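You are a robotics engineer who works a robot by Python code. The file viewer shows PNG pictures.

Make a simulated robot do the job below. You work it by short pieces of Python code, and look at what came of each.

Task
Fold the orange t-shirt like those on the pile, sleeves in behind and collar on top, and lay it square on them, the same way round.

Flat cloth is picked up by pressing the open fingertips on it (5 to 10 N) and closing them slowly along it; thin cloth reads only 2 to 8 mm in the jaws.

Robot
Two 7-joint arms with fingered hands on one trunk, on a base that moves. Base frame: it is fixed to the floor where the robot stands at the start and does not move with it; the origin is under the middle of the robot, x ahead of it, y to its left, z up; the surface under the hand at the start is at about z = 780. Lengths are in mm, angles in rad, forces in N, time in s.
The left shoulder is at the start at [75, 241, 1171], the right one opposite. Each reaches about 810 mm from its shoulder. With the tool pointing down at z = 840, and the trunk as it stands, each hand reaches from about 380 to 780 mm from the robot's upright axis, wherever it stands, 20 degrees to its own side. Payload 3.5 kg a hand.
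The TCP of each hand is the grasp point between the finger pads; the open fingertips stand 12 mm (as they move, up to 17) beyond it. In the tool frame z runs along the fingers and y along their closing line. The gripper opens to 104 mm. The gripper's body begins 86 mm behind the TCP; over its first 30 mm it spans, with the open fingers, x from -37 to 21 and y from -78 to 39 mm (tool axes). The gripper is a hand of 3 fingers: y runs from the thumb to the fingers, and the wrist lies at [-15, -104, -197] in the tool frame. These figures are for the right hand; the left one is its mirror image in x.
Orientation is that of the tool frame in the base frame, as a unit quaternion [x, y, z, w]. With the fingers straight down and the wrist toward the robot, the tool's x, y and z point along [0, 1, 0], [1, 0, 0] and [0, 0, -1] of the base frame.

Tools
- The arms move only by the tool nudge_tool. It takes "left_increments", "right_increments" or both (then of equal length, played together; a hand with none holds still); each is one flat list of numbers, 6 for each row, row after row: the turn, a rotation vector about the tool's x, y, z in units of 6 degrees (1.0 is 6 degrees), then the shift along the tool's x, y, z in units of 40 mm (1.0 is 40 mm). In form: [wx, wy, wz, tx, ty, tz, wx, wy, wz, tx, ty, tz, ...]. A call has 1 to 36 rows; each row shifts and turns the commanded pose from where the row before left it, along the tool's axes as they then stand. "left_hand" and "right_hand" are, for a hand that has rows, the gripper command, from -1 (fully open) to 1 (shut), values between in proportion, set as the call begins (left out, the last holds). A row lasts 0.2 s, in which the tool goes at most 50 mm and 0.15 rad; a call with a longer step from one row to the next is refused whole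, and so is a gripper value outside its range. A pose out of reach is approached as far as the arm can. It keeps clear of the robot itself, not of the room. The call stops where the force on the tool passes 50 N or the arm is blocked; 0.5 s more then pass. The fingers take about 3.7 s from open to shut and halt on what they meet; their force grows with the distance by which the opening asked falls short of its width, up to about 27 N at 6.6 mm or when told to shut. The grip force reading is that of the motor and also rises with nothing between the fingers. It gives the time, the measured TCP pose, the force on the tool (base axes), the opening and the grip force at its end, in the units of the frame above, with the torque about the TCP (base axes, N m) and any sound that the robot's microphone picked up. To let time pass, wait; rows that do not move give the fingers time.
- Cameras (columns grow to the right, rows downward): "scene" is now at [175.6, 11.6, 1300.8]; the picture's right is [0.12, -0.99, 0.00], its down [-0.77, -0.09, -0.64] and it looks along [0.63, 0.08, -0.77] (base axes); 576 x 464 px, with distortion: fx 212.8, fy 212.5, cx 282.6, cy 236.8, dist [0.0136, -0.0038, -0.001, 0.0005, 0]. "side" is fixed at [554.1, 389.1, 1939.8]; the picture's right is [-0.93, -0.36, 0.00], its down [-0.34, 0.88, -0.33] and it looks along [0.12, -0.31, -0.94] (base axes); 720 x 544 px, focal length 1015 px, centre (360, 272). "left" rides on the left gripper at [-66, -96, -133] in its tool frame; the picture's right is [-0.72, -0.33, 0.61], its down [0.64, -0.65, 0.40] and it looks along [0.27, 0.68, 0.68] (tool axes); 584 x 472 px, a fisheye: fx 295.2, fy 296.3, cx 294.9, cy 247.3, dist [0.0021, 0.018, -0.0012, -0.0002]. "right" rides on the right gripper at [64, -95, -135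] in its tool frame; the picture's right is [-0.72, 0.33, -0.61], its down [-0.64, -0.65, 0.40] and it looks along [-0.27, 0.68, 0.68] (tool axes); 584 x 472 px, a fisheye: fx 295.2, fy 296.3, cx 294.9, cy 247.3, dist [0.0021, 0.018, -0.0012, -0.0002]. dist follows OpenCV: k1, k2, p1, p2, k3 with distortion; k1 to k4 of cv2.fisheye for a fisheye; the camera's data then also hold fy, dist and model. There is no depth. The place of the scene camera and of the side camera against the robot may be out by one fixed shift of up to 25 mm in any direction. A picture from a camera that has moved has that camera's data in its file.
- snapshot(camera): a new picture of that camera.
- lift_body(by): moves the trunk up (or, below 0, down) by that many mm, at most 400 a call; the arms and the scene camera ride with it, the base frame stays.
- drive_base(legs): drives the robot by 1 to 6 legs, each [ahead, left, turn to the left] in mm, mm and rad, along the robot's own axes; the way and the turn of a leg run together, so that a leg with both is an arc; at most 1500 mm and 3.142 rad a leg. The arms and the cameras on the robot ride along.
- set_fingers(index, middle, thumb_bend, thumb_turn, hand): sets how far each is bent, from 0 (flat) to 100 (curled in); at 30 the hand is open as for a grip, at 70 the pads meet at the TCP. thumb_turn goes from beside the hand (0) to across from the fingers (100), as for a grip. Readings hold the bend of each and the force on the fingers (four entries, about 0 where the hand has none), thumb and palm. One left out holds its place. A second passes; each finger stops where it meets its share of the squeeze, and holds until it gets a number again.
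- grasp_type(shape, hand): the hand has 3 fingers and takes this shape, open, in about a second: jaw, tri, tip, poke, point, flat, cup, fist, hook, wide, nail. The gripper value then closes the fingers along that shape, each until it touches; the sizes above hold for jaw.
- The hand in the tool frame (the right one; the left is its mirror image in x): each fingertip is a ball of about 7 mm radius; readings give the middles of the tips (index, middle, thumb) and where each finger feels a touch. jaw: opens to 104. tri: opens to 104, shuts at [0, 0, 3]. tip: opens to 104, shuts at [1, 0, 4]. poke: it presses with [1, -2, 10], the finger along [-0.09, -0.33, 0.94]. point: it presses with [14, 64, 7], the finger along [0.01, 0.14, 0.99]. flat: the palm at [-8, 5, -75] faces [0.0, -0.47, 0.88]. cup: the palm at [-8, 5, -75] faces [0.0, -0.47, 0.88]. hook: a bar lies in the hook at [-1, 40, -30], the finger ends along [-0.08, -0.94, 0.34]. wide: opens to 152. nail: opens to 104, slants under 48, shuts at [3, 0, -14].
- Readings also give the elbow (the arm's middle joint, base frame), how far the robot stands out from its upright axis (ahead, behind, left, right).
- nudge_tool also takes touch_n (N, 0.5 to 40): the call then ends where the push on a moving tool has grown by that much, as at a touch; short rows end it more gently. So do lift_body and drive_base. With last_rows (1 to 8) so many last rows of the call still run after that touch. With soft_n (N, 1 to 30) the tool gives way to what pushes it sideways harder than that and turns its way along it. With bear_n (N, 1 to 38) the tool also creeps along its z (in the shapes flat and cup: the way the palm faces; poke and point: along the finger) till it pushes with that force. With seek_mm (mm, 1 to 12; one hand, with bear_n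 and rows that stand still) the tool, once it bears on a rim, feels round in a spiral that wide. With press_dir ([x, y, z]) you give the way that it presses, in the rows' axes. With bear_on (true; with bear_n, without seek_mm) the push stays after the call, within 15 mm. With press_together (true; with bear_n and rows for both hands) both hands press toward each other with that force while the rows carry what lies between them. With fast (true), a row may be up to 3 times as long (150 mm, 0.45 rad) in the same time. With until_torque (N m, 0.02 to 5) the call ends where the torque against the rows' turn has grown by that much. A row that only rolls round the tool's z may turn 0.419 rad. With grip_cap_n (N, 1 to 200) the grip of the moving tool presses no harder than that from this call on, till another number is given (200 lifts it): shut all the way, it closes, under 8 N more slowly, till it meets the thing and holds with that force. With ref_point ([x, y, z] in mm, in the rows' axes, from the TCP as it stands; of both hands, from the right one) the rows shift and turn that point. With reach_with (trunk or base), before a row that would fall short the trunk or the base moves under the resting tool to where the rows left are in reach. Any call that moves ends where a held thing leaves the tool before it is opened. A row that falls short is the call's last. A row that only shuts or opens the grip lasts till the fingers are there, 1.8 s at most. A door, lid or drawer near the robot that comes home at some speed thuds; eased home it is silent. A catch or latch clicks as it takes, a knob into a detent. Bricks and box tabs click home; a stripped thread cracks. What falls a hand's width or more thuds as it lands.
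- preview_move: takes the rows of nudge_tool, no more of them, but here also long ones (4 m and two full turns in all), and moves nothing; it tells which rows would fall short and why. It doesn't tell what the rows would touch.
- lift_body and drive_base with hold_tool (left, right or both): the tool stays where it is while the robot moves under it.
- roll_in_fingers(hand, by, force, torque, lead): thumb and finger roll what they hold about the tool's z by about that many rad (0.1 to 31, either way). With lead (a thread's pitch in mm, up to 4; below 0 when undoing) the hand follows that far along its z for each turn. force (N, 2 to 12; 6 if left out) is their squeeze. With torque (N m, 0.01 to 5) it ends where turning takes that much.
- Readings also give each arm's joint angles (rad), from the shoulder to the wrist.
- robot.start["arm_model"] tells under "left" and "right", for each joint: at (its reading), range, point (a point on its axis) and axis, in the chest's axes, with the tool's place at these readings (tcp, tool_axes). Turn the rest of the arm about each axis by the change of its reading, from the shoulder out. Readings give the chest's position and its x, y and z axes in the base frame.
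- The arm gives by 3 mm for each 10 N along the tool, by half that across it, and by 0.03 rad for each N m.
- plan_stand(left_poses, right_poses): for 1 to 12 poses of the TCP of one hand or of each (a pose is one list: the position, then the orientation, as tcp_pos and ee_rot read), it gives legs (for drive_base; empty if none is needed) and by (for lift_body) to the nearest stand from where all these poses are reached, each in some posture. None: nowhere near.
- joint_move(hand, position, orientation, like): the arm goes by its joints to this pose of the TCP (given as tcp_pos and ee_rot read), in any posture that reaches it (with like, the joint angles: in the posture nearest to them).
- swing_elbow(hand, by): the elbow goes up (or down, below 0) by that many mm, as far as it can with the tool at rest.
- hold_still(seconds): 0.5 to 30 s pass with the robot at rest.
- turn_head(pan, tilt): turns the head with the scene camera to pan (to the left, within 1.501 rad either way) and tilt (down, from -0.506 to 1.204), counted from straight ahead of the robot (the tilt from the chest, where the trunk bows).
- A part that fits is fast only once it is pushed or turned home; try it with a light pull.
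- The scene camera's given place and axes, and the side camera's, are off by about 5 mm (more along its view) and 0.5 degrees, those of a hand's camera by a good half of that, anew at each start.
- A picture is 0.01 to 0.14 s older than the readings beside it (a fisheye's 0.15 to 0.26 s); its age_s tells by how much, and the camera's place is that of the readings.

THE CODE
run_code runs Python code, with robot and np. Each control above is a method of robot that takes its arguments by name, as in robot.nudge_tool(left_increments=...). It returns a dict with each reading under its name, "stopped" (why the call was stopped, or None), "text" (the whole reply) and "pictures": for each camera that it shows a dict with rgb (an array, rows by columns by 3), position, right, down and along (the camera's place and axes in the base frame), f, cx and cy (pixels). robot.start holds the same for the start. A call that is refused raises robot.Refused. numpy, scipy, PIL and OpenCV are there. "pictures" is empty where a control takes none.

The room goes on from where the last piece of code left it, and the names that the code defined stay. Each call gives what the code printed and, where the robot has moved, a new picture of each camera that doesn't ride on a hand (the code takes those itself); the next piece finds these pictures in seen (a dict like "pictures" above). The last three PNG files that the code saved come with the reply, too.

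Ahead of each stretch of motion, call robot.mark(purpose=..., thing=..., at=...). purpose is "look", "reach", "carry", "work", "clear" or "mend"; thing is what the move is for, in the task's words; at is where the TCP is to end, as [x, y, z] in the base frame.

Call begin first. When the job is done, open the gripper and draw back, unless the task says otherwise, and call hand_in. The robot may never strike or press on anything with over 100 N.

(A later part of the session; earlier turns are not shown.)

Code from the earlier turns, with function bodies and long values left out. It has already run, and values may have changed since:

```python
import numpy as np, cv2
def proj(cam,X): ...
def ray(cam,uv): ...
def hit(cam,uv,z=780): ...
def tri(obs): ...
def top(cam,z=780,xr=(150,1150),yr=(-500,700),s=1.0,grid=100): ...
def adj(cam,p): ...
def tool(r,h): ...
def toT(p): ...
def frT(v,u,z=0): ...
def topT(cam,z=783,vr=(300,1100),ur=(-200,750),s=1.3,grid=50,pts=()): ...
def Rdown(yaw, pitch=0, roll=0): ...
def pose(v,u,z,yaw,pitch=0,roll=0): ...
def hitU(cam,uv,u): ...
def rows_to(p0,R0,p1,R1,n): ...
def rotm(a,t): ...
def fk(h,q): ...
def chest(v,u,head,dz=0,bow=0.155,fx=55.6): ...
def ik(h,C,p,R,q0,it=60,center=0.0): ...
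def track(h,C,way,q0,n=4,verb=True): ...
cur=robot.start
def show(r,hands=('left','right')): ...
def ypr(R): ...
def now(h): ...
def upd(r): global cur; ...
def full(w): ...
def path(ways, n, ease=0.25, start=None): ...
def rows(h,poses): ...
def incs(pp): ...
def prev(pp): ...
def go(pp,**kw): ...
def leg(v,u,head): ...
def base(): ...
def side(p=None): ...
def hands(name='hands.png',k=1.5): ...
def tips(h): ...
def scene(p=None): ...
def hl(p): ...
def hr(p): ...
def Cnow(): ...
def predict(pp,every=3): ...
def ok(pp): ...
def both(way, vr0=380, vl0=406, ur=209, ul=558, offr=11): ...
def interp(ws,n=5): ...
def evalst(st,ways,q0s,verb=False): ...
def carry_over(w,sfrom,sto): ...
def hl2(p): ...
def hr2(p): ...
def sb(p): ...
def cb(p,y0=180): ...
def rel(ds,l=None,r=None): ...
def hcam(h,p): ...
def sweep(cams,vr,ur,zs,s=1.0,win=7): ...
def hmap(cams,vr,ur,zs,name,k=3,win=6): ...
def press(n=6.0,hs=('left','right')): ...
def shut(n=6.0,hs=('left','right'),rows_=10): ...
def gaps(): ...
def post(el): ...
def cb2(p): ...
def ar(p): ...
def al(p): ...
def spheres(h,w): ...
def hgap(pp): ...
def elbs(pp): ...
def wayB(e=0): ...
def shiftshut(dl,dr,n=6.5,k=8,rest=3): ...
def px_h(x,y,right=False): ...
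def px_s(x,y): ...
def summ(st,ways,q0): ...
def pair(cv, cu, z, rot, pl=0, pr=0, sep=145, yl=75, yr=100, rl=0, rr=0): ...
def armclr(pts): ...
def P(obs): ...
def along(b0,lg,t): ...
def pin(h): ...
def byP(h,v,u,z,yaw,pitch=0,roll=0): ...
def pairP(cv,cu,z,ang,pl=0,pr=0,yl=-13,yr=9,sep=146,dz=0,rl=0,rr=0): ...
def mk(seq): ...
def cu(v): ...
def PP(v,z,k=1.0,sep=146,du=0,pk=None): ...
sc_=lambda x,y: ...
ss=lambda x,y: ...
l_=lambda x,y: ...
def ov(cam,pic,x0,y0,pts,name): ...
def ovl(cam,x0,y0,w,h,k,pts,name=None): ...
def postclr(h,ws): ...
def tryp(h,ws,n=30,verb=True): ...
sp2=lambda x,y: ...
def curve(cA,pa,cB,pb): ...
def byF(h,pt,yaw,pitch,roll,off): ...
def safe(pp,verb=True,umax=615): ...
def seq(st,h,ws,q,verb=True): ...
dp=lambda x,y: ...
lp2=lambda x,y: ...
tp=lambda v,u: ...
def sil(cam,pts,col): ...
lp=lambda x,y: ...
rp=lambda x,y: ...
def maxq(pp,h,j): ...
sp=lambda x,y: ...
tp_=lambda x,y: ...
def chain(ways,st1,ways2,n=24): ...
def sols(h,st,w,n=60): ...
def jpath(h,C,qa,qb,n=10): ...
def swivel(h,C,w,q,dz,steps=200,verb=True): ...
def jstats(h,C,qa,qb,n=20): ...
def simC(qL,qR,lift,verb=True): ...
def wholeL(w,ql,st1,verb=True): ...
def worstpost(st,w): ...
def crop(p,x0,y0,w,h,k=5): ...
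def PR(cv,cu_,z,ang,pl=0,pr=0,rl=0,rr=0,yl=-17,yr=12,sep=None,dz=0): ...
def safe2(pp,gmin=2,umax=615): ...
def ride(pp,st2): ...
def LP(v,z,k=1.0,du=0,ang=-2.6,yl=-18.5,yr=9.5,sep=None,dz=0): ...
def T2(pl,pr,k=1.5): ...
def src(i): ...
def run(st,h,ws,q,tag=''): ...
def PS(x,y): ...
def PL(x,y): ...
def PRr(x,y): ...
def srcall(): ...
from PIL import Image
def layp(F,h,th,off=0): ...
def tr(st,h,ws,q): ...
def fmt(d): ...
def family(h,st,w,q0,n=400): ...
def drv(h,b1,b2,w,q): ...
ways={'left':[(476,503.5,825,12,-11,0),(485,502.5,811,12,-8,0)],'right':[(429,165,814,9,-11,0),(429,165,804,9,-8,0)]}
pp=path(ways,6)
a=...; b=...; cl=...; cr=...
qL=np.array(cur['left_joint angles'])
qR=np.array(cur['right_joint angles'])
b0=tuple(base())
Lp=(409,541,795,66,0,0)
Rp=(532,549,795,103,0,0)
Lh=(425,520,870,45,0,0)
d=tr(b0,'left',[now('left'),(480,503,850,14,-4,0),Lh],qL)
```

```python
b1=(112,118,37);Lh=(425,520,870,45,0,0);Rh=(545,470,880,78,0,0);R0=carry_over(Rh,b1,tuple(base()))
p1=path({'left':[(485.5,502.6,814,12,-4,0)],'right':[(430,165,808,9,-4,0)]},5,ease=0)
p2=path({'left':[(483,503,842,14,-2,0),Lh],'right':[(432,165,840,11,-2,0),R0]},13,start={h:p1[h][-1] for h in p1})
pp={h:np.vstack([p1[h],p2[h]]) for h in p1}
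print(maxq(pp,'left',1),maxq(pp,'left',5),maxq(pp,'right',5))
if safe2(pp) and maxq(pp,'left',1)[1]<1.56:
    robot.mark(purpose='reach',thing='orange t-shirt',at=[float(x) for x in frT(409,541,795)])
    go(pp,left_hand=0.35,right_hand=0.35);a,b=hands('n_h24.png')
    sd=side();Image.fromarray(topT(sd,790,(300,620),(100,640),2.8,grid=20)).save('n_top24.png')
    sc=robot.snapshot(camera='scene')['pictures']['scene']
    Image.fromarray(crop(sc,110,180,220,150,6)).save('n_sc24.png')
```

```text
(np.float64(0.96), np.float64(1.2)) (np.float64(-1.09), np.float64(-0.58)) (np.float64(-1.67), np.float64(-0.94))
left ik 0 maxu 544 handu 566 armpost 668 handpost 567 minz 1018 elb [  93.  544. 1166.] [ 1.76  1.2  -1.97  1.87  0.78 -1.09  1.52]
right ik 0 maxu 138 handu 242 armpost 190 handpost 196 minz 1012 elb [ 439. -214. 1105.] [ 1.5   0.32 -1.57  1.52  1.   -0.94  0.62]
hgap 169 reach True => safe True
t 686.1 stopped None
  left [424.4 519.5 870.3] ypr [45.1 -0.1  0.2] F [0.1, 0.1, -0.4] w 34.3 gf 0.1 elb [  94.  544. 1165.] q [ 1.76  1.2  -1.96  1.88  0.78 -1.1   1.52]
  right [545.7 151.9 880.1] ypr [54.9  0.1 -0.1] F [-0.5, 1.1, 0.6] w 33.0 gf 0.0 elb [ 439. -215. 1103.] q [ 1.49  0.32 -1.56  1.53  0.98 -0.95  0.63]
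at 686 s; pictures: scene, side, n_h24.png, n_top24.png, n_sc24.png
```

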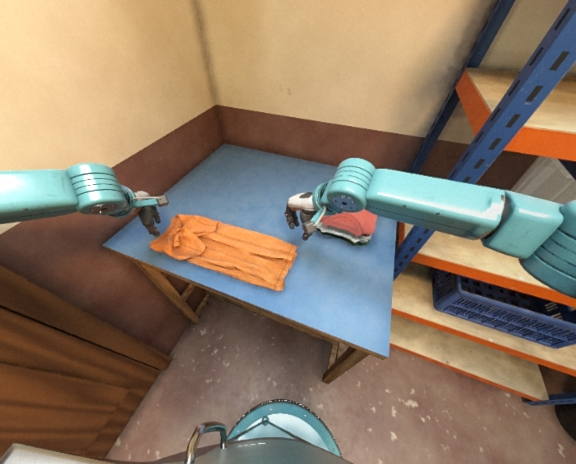

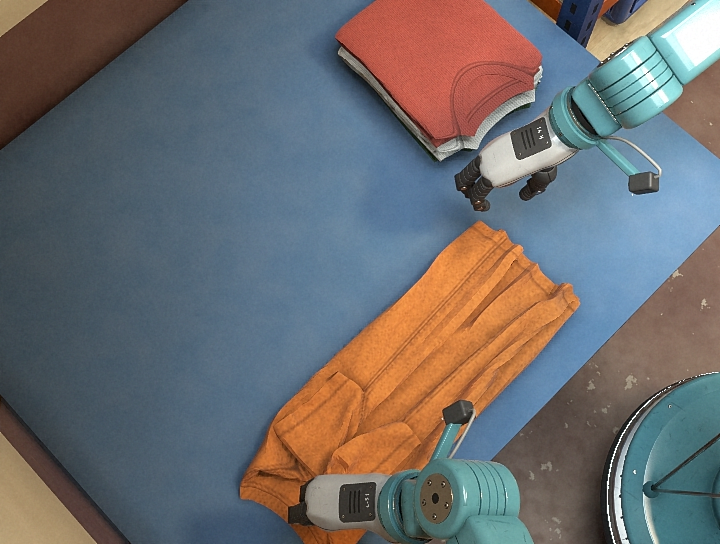

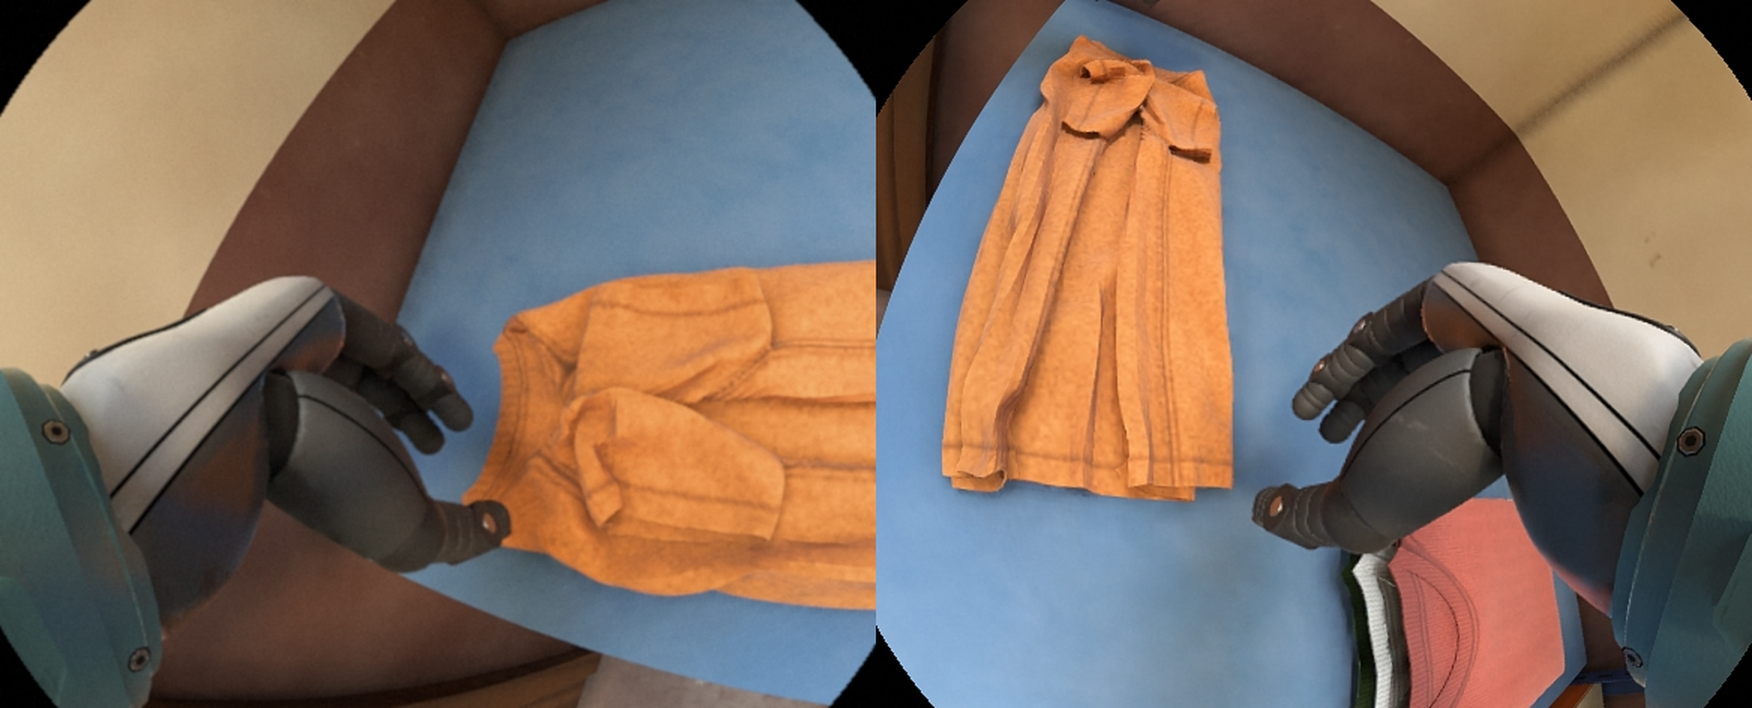

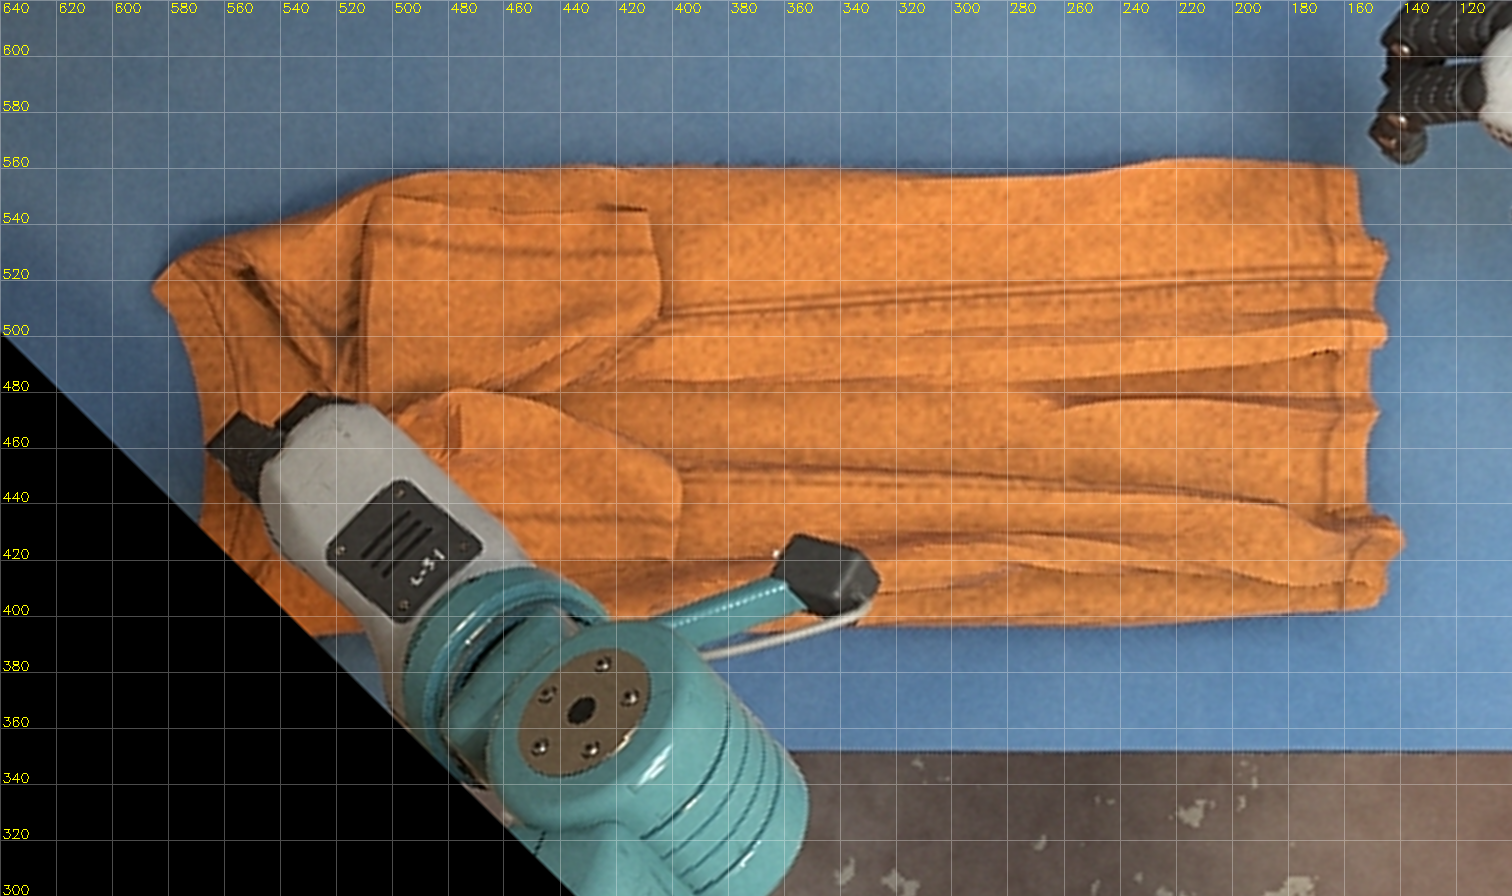

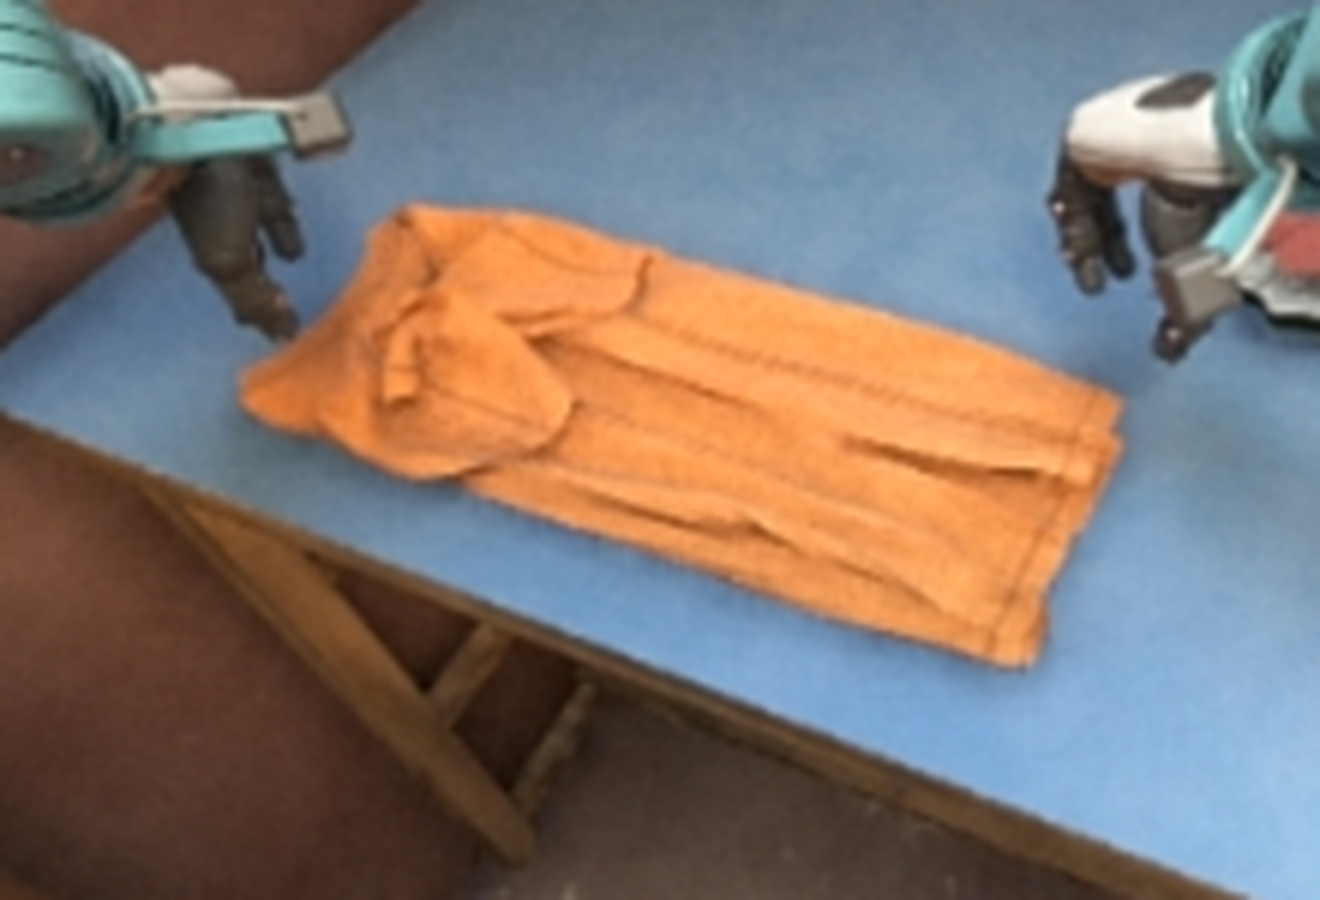

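```python
r=upd(robot.swing_elbow(hand='left',by=-170));show(r)
b0=tuple(base());q,s_=drv('left',b0,b1,now('left'),np.array(cur['left_joint angles']));print(s_,q.round(2),ride(None,b1),leg(*b1))
print({k:v for k,v in cur.items() if 'stand' in k})
```

```text
t 688.6 stopped None
  left [425.  520.2 870.4] ypr [45.1 -0.1  0.2] F [-0.4, 0.0, -0.3] w 34.3 gf 0.1 elb [ 74. 489. 993.] q [ 0.55  0.86 -0.31  1.87  0.44 -1.52  0.92]
  right [545.6 152.2 880.4] ypr [54.9  0.1 -0.2] F [-0.5, 1.0, 0.3] w 33.0 gf 0.0 elb [ 439. -215. 1103.] q [ 1.49  0.32 -1.56  1.53  0.98 -0.95  0.64]
drive e0 u540 p668 [ 0.73  0.41 -0.77  2.07  0.19 -1.8   0.97] (139, 595) [145.24436929551314, 67.20586697135786, 0.39559550686055134]
{'stands out': [610.0, 240.0, 540.0, 370.0]}
at 689 s; pictures: scene, side
```

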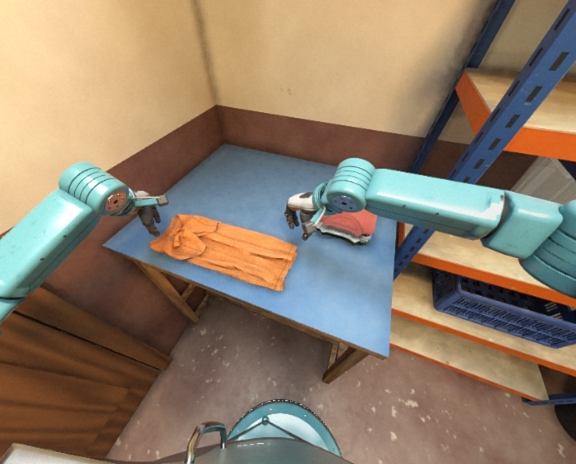

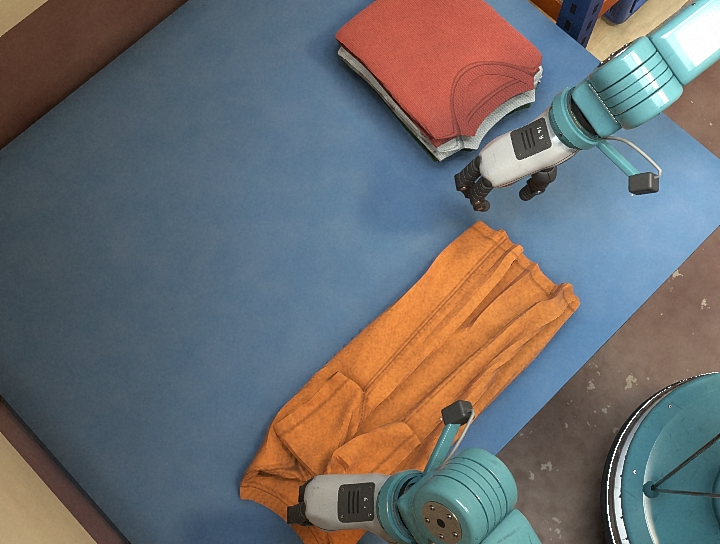

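```python
b0=tuple(base());lg=leg(*b1)
Rs_=[carry_over(now('right'),b0,along(b0,lg,t)) for t in np.linspace(0.05,1,20)]
g=[round(hgap({'left':[now('left')],'right':[w]})) for w in Rs_];print(g,Rs_[-1].round(0))
if min(g)>=10:
    r=upd(robot.drive_base(legs=[lg],hold_tool='left'));show(r);print(base());a,b=hands('n_h25.png')
```

```text
[213, 201, 190, 179, 169, 159, 149, 140, 131, 120, 108, 95, 83, 71, 59, 48, 37, 27, 19, 13] [545. 469. 880.  78.   0.  -0.]
t 692.5 stopped None
  left [426.9 516.5 870.4] ypr [45.1  0.1 -0.1] F [-0.2, 0.4, -0.6] w 34.3 gf 0.0 elb [107. 537. 940.] q [ 0.71  0.41 -0.76  2.09  0.18 -1.8   0.97]
  right [547.9 464.  880.3] ypr [77.3  0.1 -0.2] F [-1.2, 0.7, 0.3] w 33.0 gf 0.1 elb [ 590.   85. 1103.] q [ 1.49  0.32 -1.56  1.53  0.98 -0.95  0.64]
[116.6 118.3  36.1]
at 692 s; pictures: scene, side, n_h25.png
```

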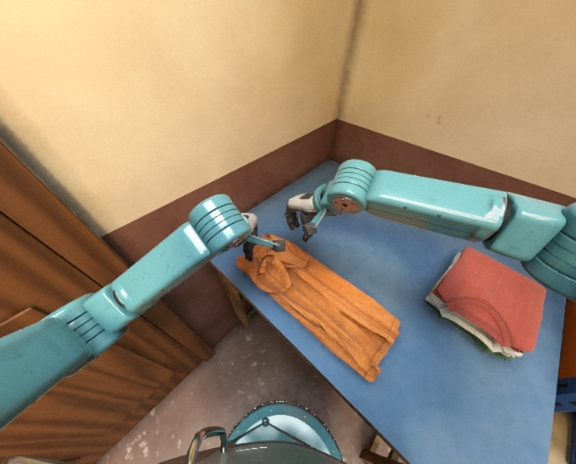

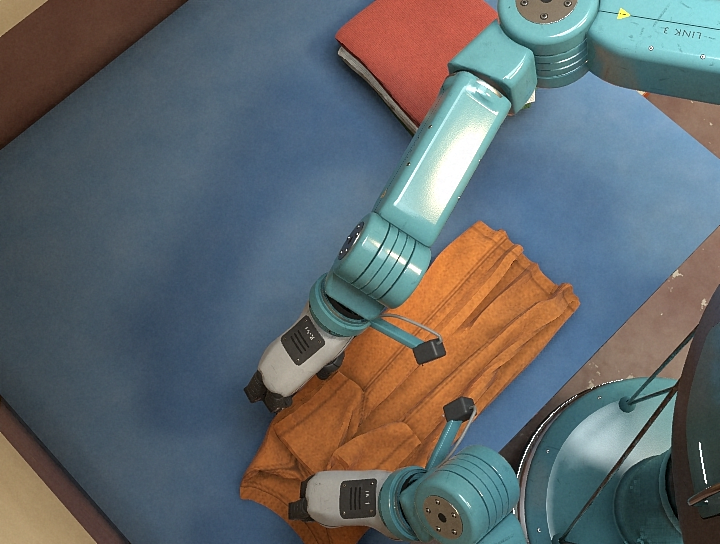

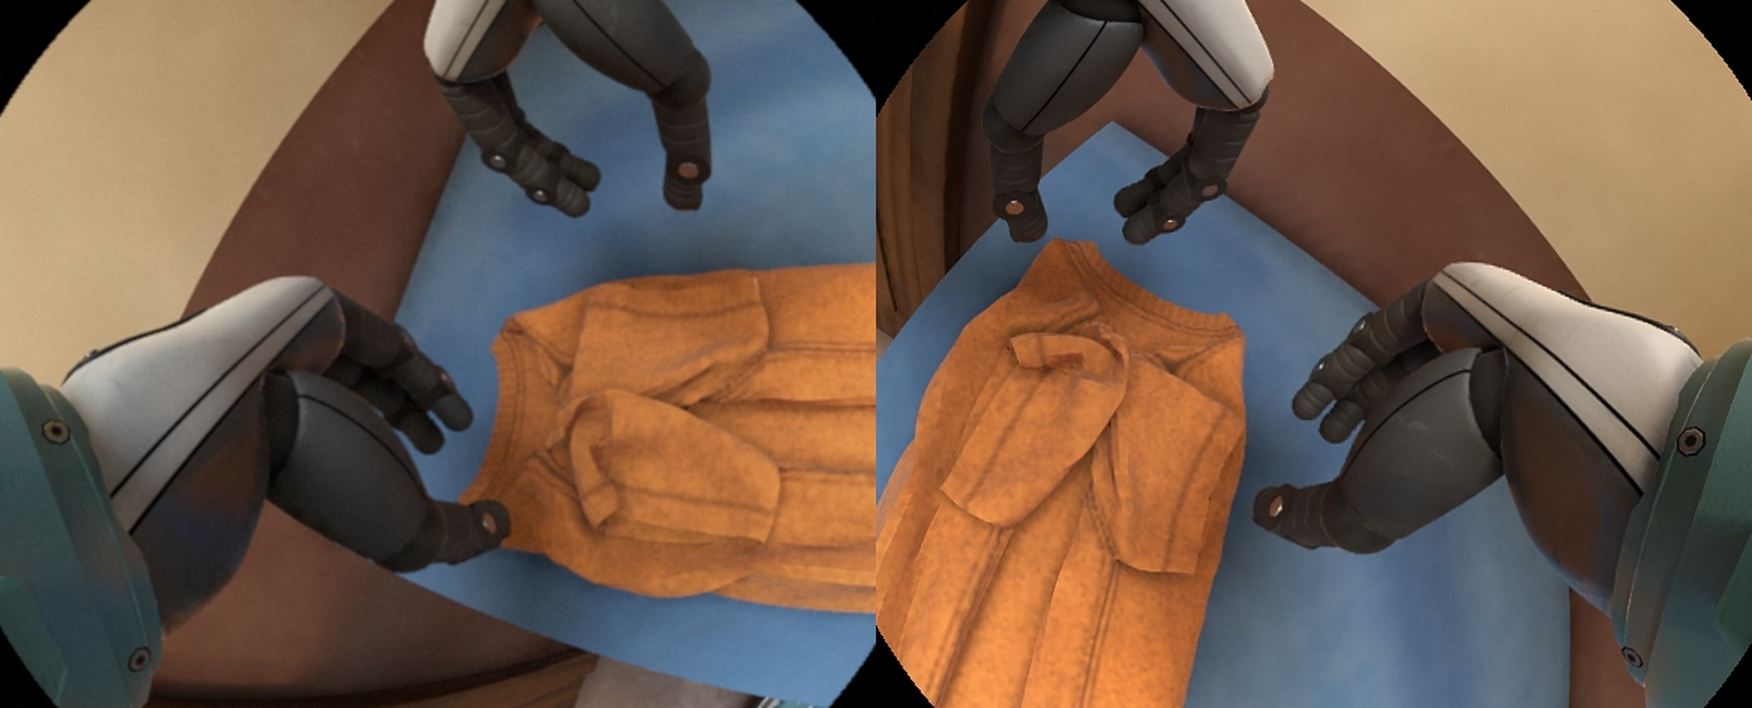

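```python
cl=hcam('left',a);cr=hcam('right',b)
Image.fromarray(np.hstack([topT(cl,790,(370,580),(460,610),5,grid=10),topT(cr,790,(370,580),(460,610),5,grid=10)])).save('n_t25.png')
Image.fromarray(np.hstack([crop(a,290,180,160,230,5),crop(b,50,145,220,230,5)])).save('n_z25.png')
```

```text
at 692 s; pictures: n_t25.png, n_z25.png
```

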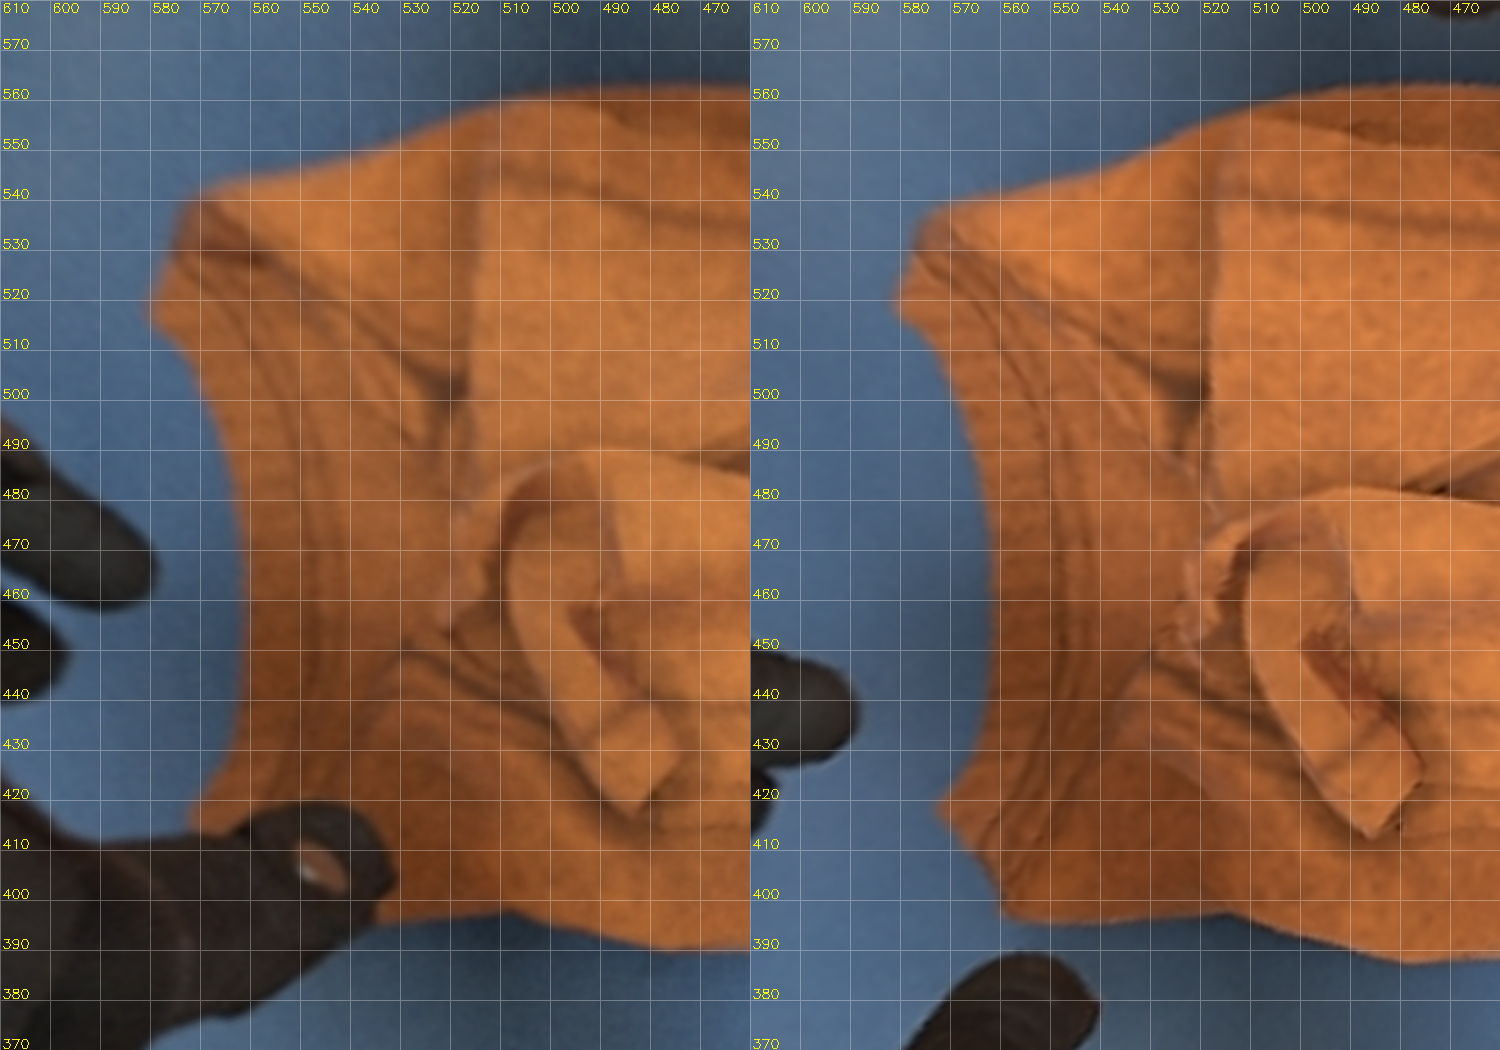

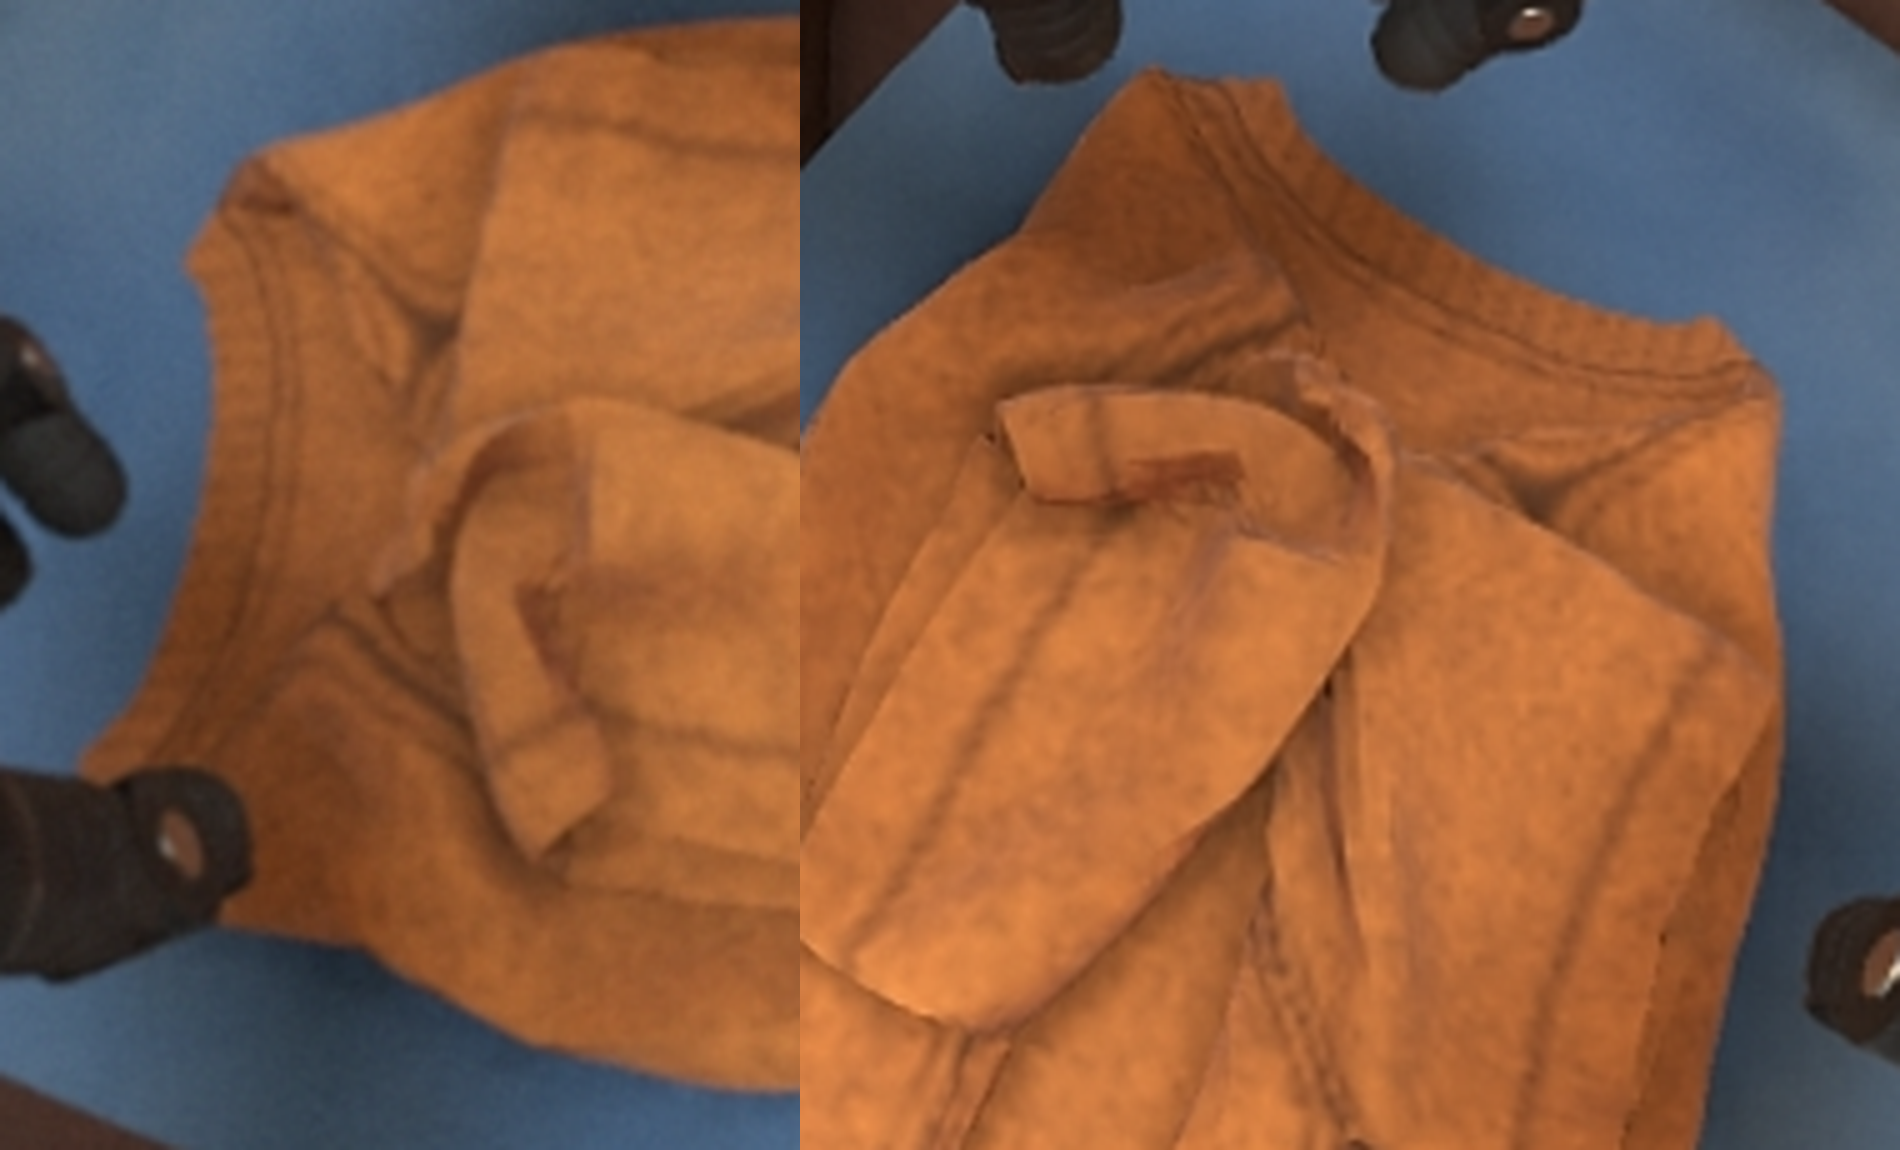

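```python
Lp=(411,541.5,812,70,0,-2.5);Rp=(526.5,546.5,815,104,0,2.5)
ways={'left':[(412,530,850,58,0,-2),Lp],'right':[(540,520,862,97,0,2),Rp]}
pp=path(ways,12);print(maxq(pp,'left',5),maxq(pp,'right',3))
if safe2(pp,gmin=6):
    go(pp);a,b=hands('n_h26.png');print(np.round(tips('left')),np.round(tips('right')))
    cl=hcam('left',a);cr=hcam('right',b)
    pts=[t for h in('left','right') for t in tips(h)]
    Image.fromarray(np.hstack([topT(cl,787,(370,580),(460,610),5,grid=10,pts=pts),topT(cr,787,(370,580),(460,610),5,grid=10,pts=pts)])).save('n_t26.png')
```

```text
(np.float64(-1.84), np.float64(-1.81)) (np.float64(0.63), np.float64(1.51))
left ik 0 maxu 537 handu 593 armpost 658 handpost 563 minz 917 elb [ 95. 508. 917.] [ 0.59  0.35 -0.75  1.96 -0.07 -1.83  1.29]
right ik 0 maxu 451 handu 598 armpost 229 handpost 459 minz 1011 elb [ 502.  187. 1071.] [ 1.37 -0.13 -1.43  0.63  1.59 -0.84 -0.58]
hgap 13 reach True => safe True
t 695.2 stopped None
  left [410.9 542.2 811.8] ypr [69.8 -0.1 -2.5] F [0.2, 0.1, 0.6] w 34.3 gf 0.0 elb [ 95. 506. 916.] q [ 0.58  0.35 -0.74  1.96 -0.07 -1.83  1.27]
  right [526.5 546.6 814.7] ypr [1.042e+02 1.000e-01 2.800e+00] F [-0.1, 0.3, 0.7] w 33.0 gf 0.0 elb [ 500.  188. 1069.] q [ 1.35 -0.13 -1.39  0.62  1.56 -0.85 -0.59]
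[[425. 562. 808.]
 [409. 569. 808.]
 [402. 518. 809.]] [[515. 568. 811.]
 [532. 573. 810.]
 [532. 523. 812.]]
at 695 s; pictures: scene, side, n_h26.png, n_t26.png
```

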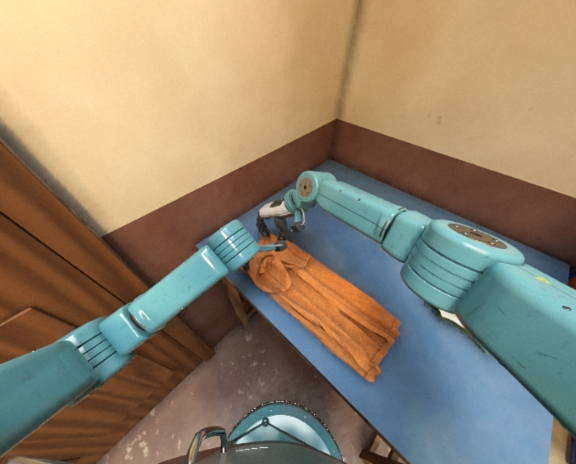

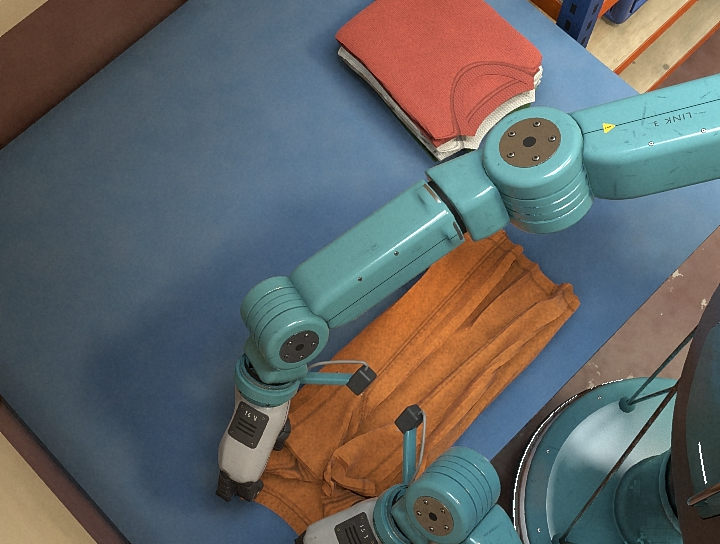

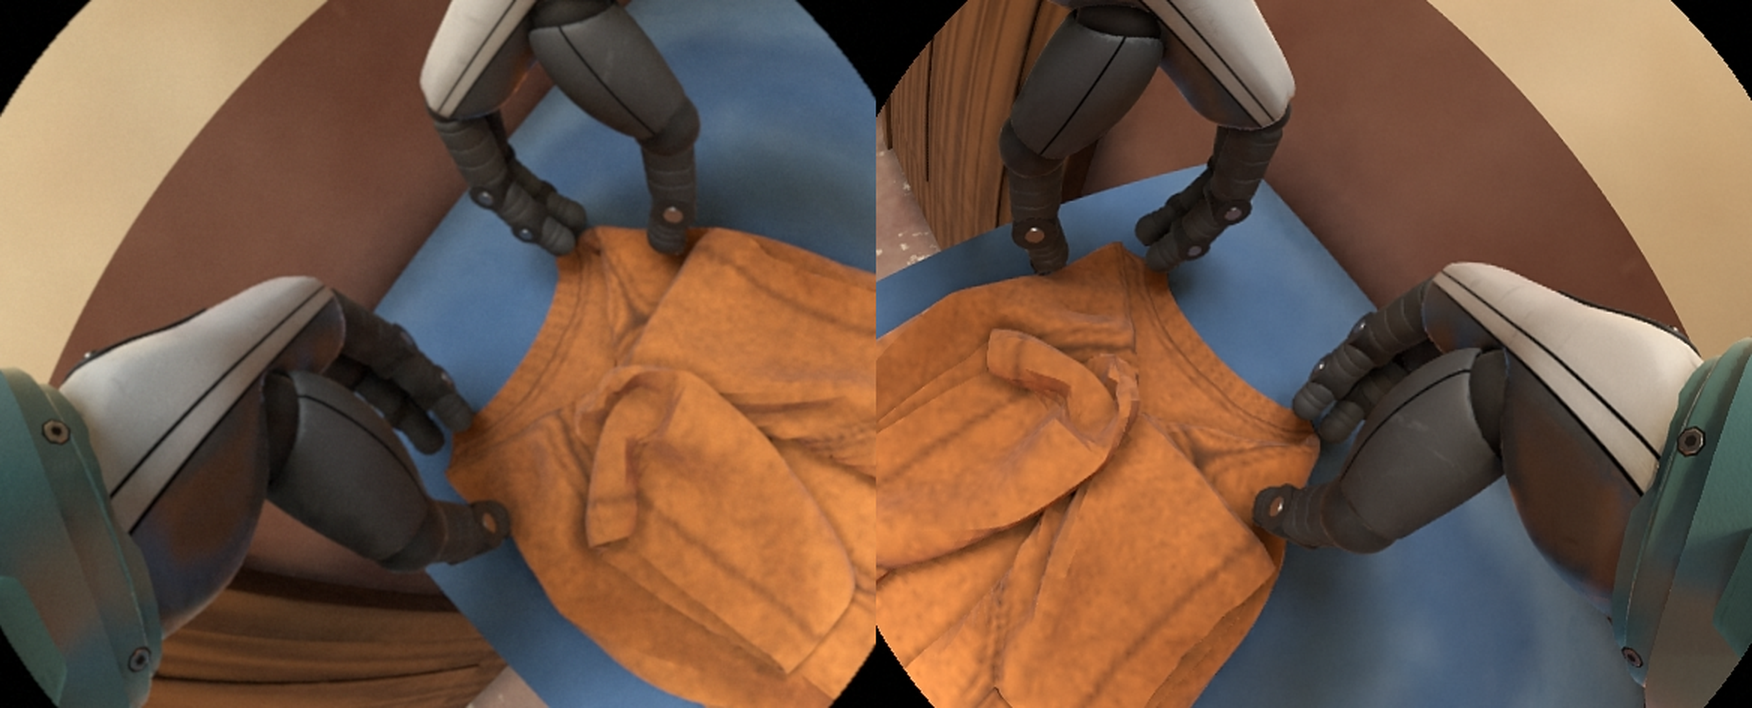

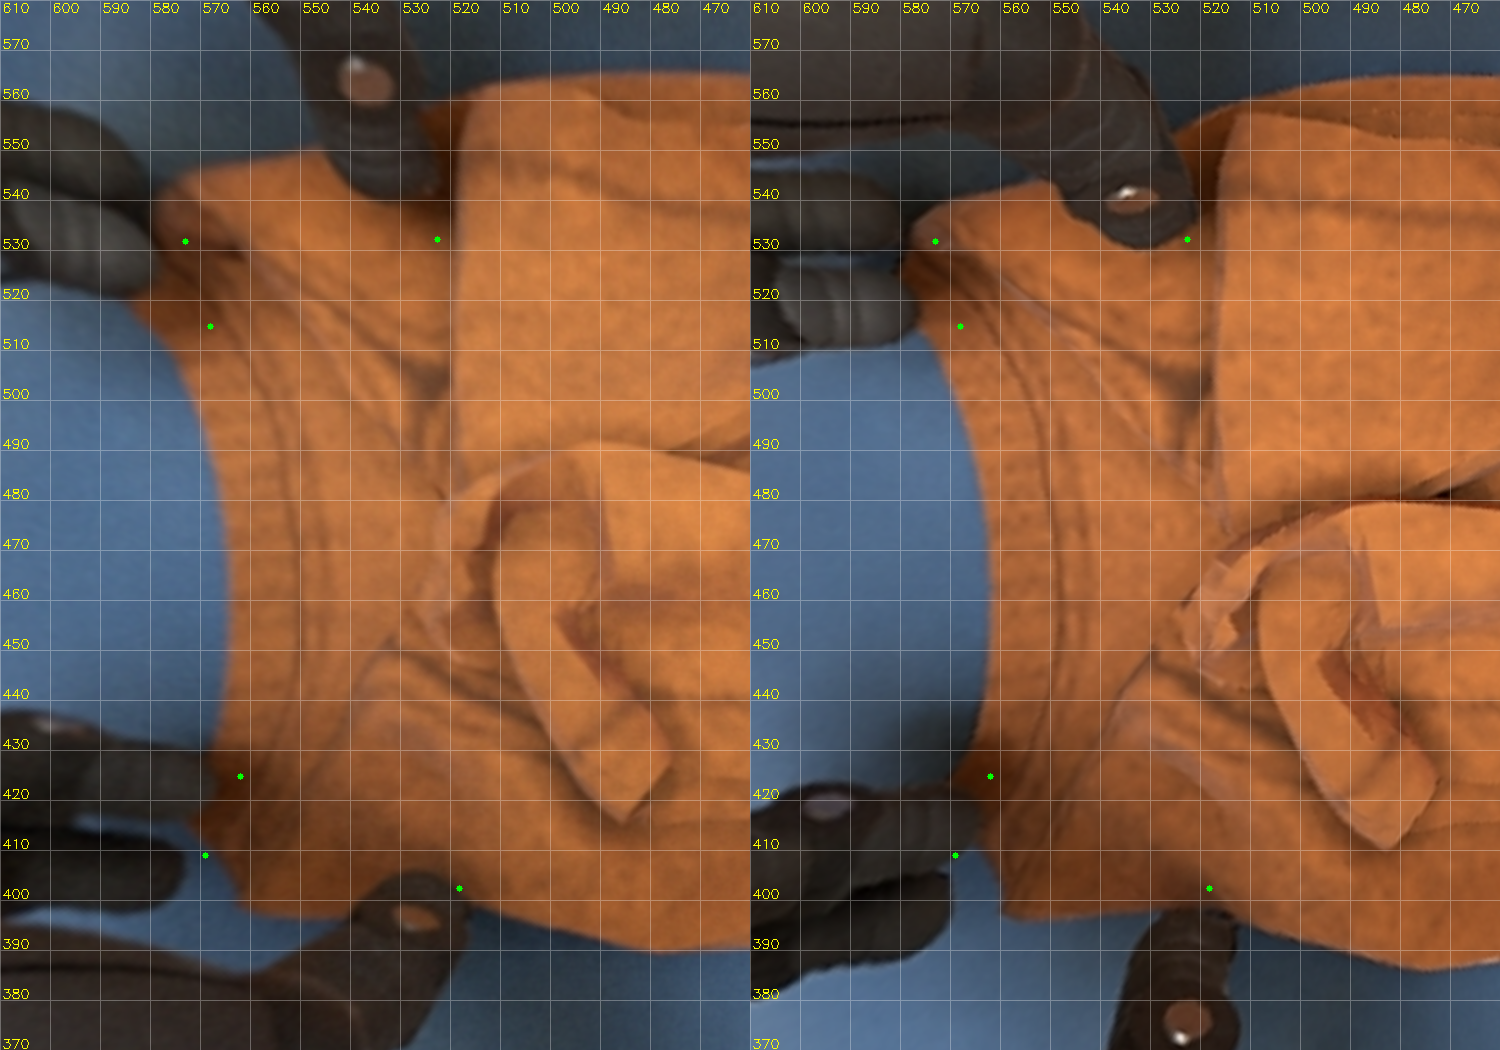

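```python
pp=path({'left':[(413.5,538.5,806,70,0,-2.5),(413.5,538,798,70,0,-2.5)],'right':[(526.5,545,808,104,0,2.5),(526.5,544.5,798.5,104,0,2.5)]},5)
if safe2(pp,gmin=5):
    go(pp);press(6.5);a,b=hands('n_h27.png');print(np.round(tips('left')),np.round(tips('right')))
```

```text
left ik 0 maxu 505 handu 592 armpost 653 handpost 572 minz 913 elb [ 93. 502. 913.] [ 0.57  0.34 -0.76  1.92 -0.09 -1.79  1.29]
right ik 0 maxu 450 handu 598 armpost 322 handpost 539 minz 995 elb [ 495.  189. 1062.] [ 1.33 -0.15 -1.39  0.58  1.56 -0.83 -0.62]
hgap 11 reach True => safe True
t 696.6 stopped None
  left [414.2 537.9 798.4] ypr [69.8 -0.1 -2.5] F [0.2, 0.0, 1.7] w 34.3 gf 0.1 elb [ 94. 501. 913.] q [ 0.57  0.34 -0.75  1.92 -0.09 -1.79  1.29]
  right [526.4 545.1 798.7] ypr [ 1.036e+02 -1.000e-01  2.100e+00] F [-1.1, 0.0, 0.6] w 33.0 gf 0.1 elb [ 496.  188. 1062.] q [ 1.33 -0.14 -1.4   0.6   1.54 -0.82 -0.6 ]
t 701.1 stopped None
  left [413.9 537.5 794.3] ypr [69.7 -0.  -2.6] F [-0.9, 0.8, 8.2] w 32.6 gf 0.1 elb [ 92. 500. 911.] q [ 0.56  0.34 -0.76  1.91 -0.1  -1.77  1.29]
  right [525.9 545.1 794.7] ypr [103.5  -0.3   2. ] F [-1.3, -1.3, 5.9] w 34.0 gf 0.1 elb [ 491.  191. 1061.] q [ 1.32 -0.16 -1.39  0.56  1.55 -0.82 -0.62]
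[[428. 557. 790.]
 [412. 564. 790.]
 [405. 514. 792.]] [[514. 566. 791.]
 [531. 571. 790.]
 [531. 520. 792.]]
at 701 s; pictures: scene, side, n_h27.png
```

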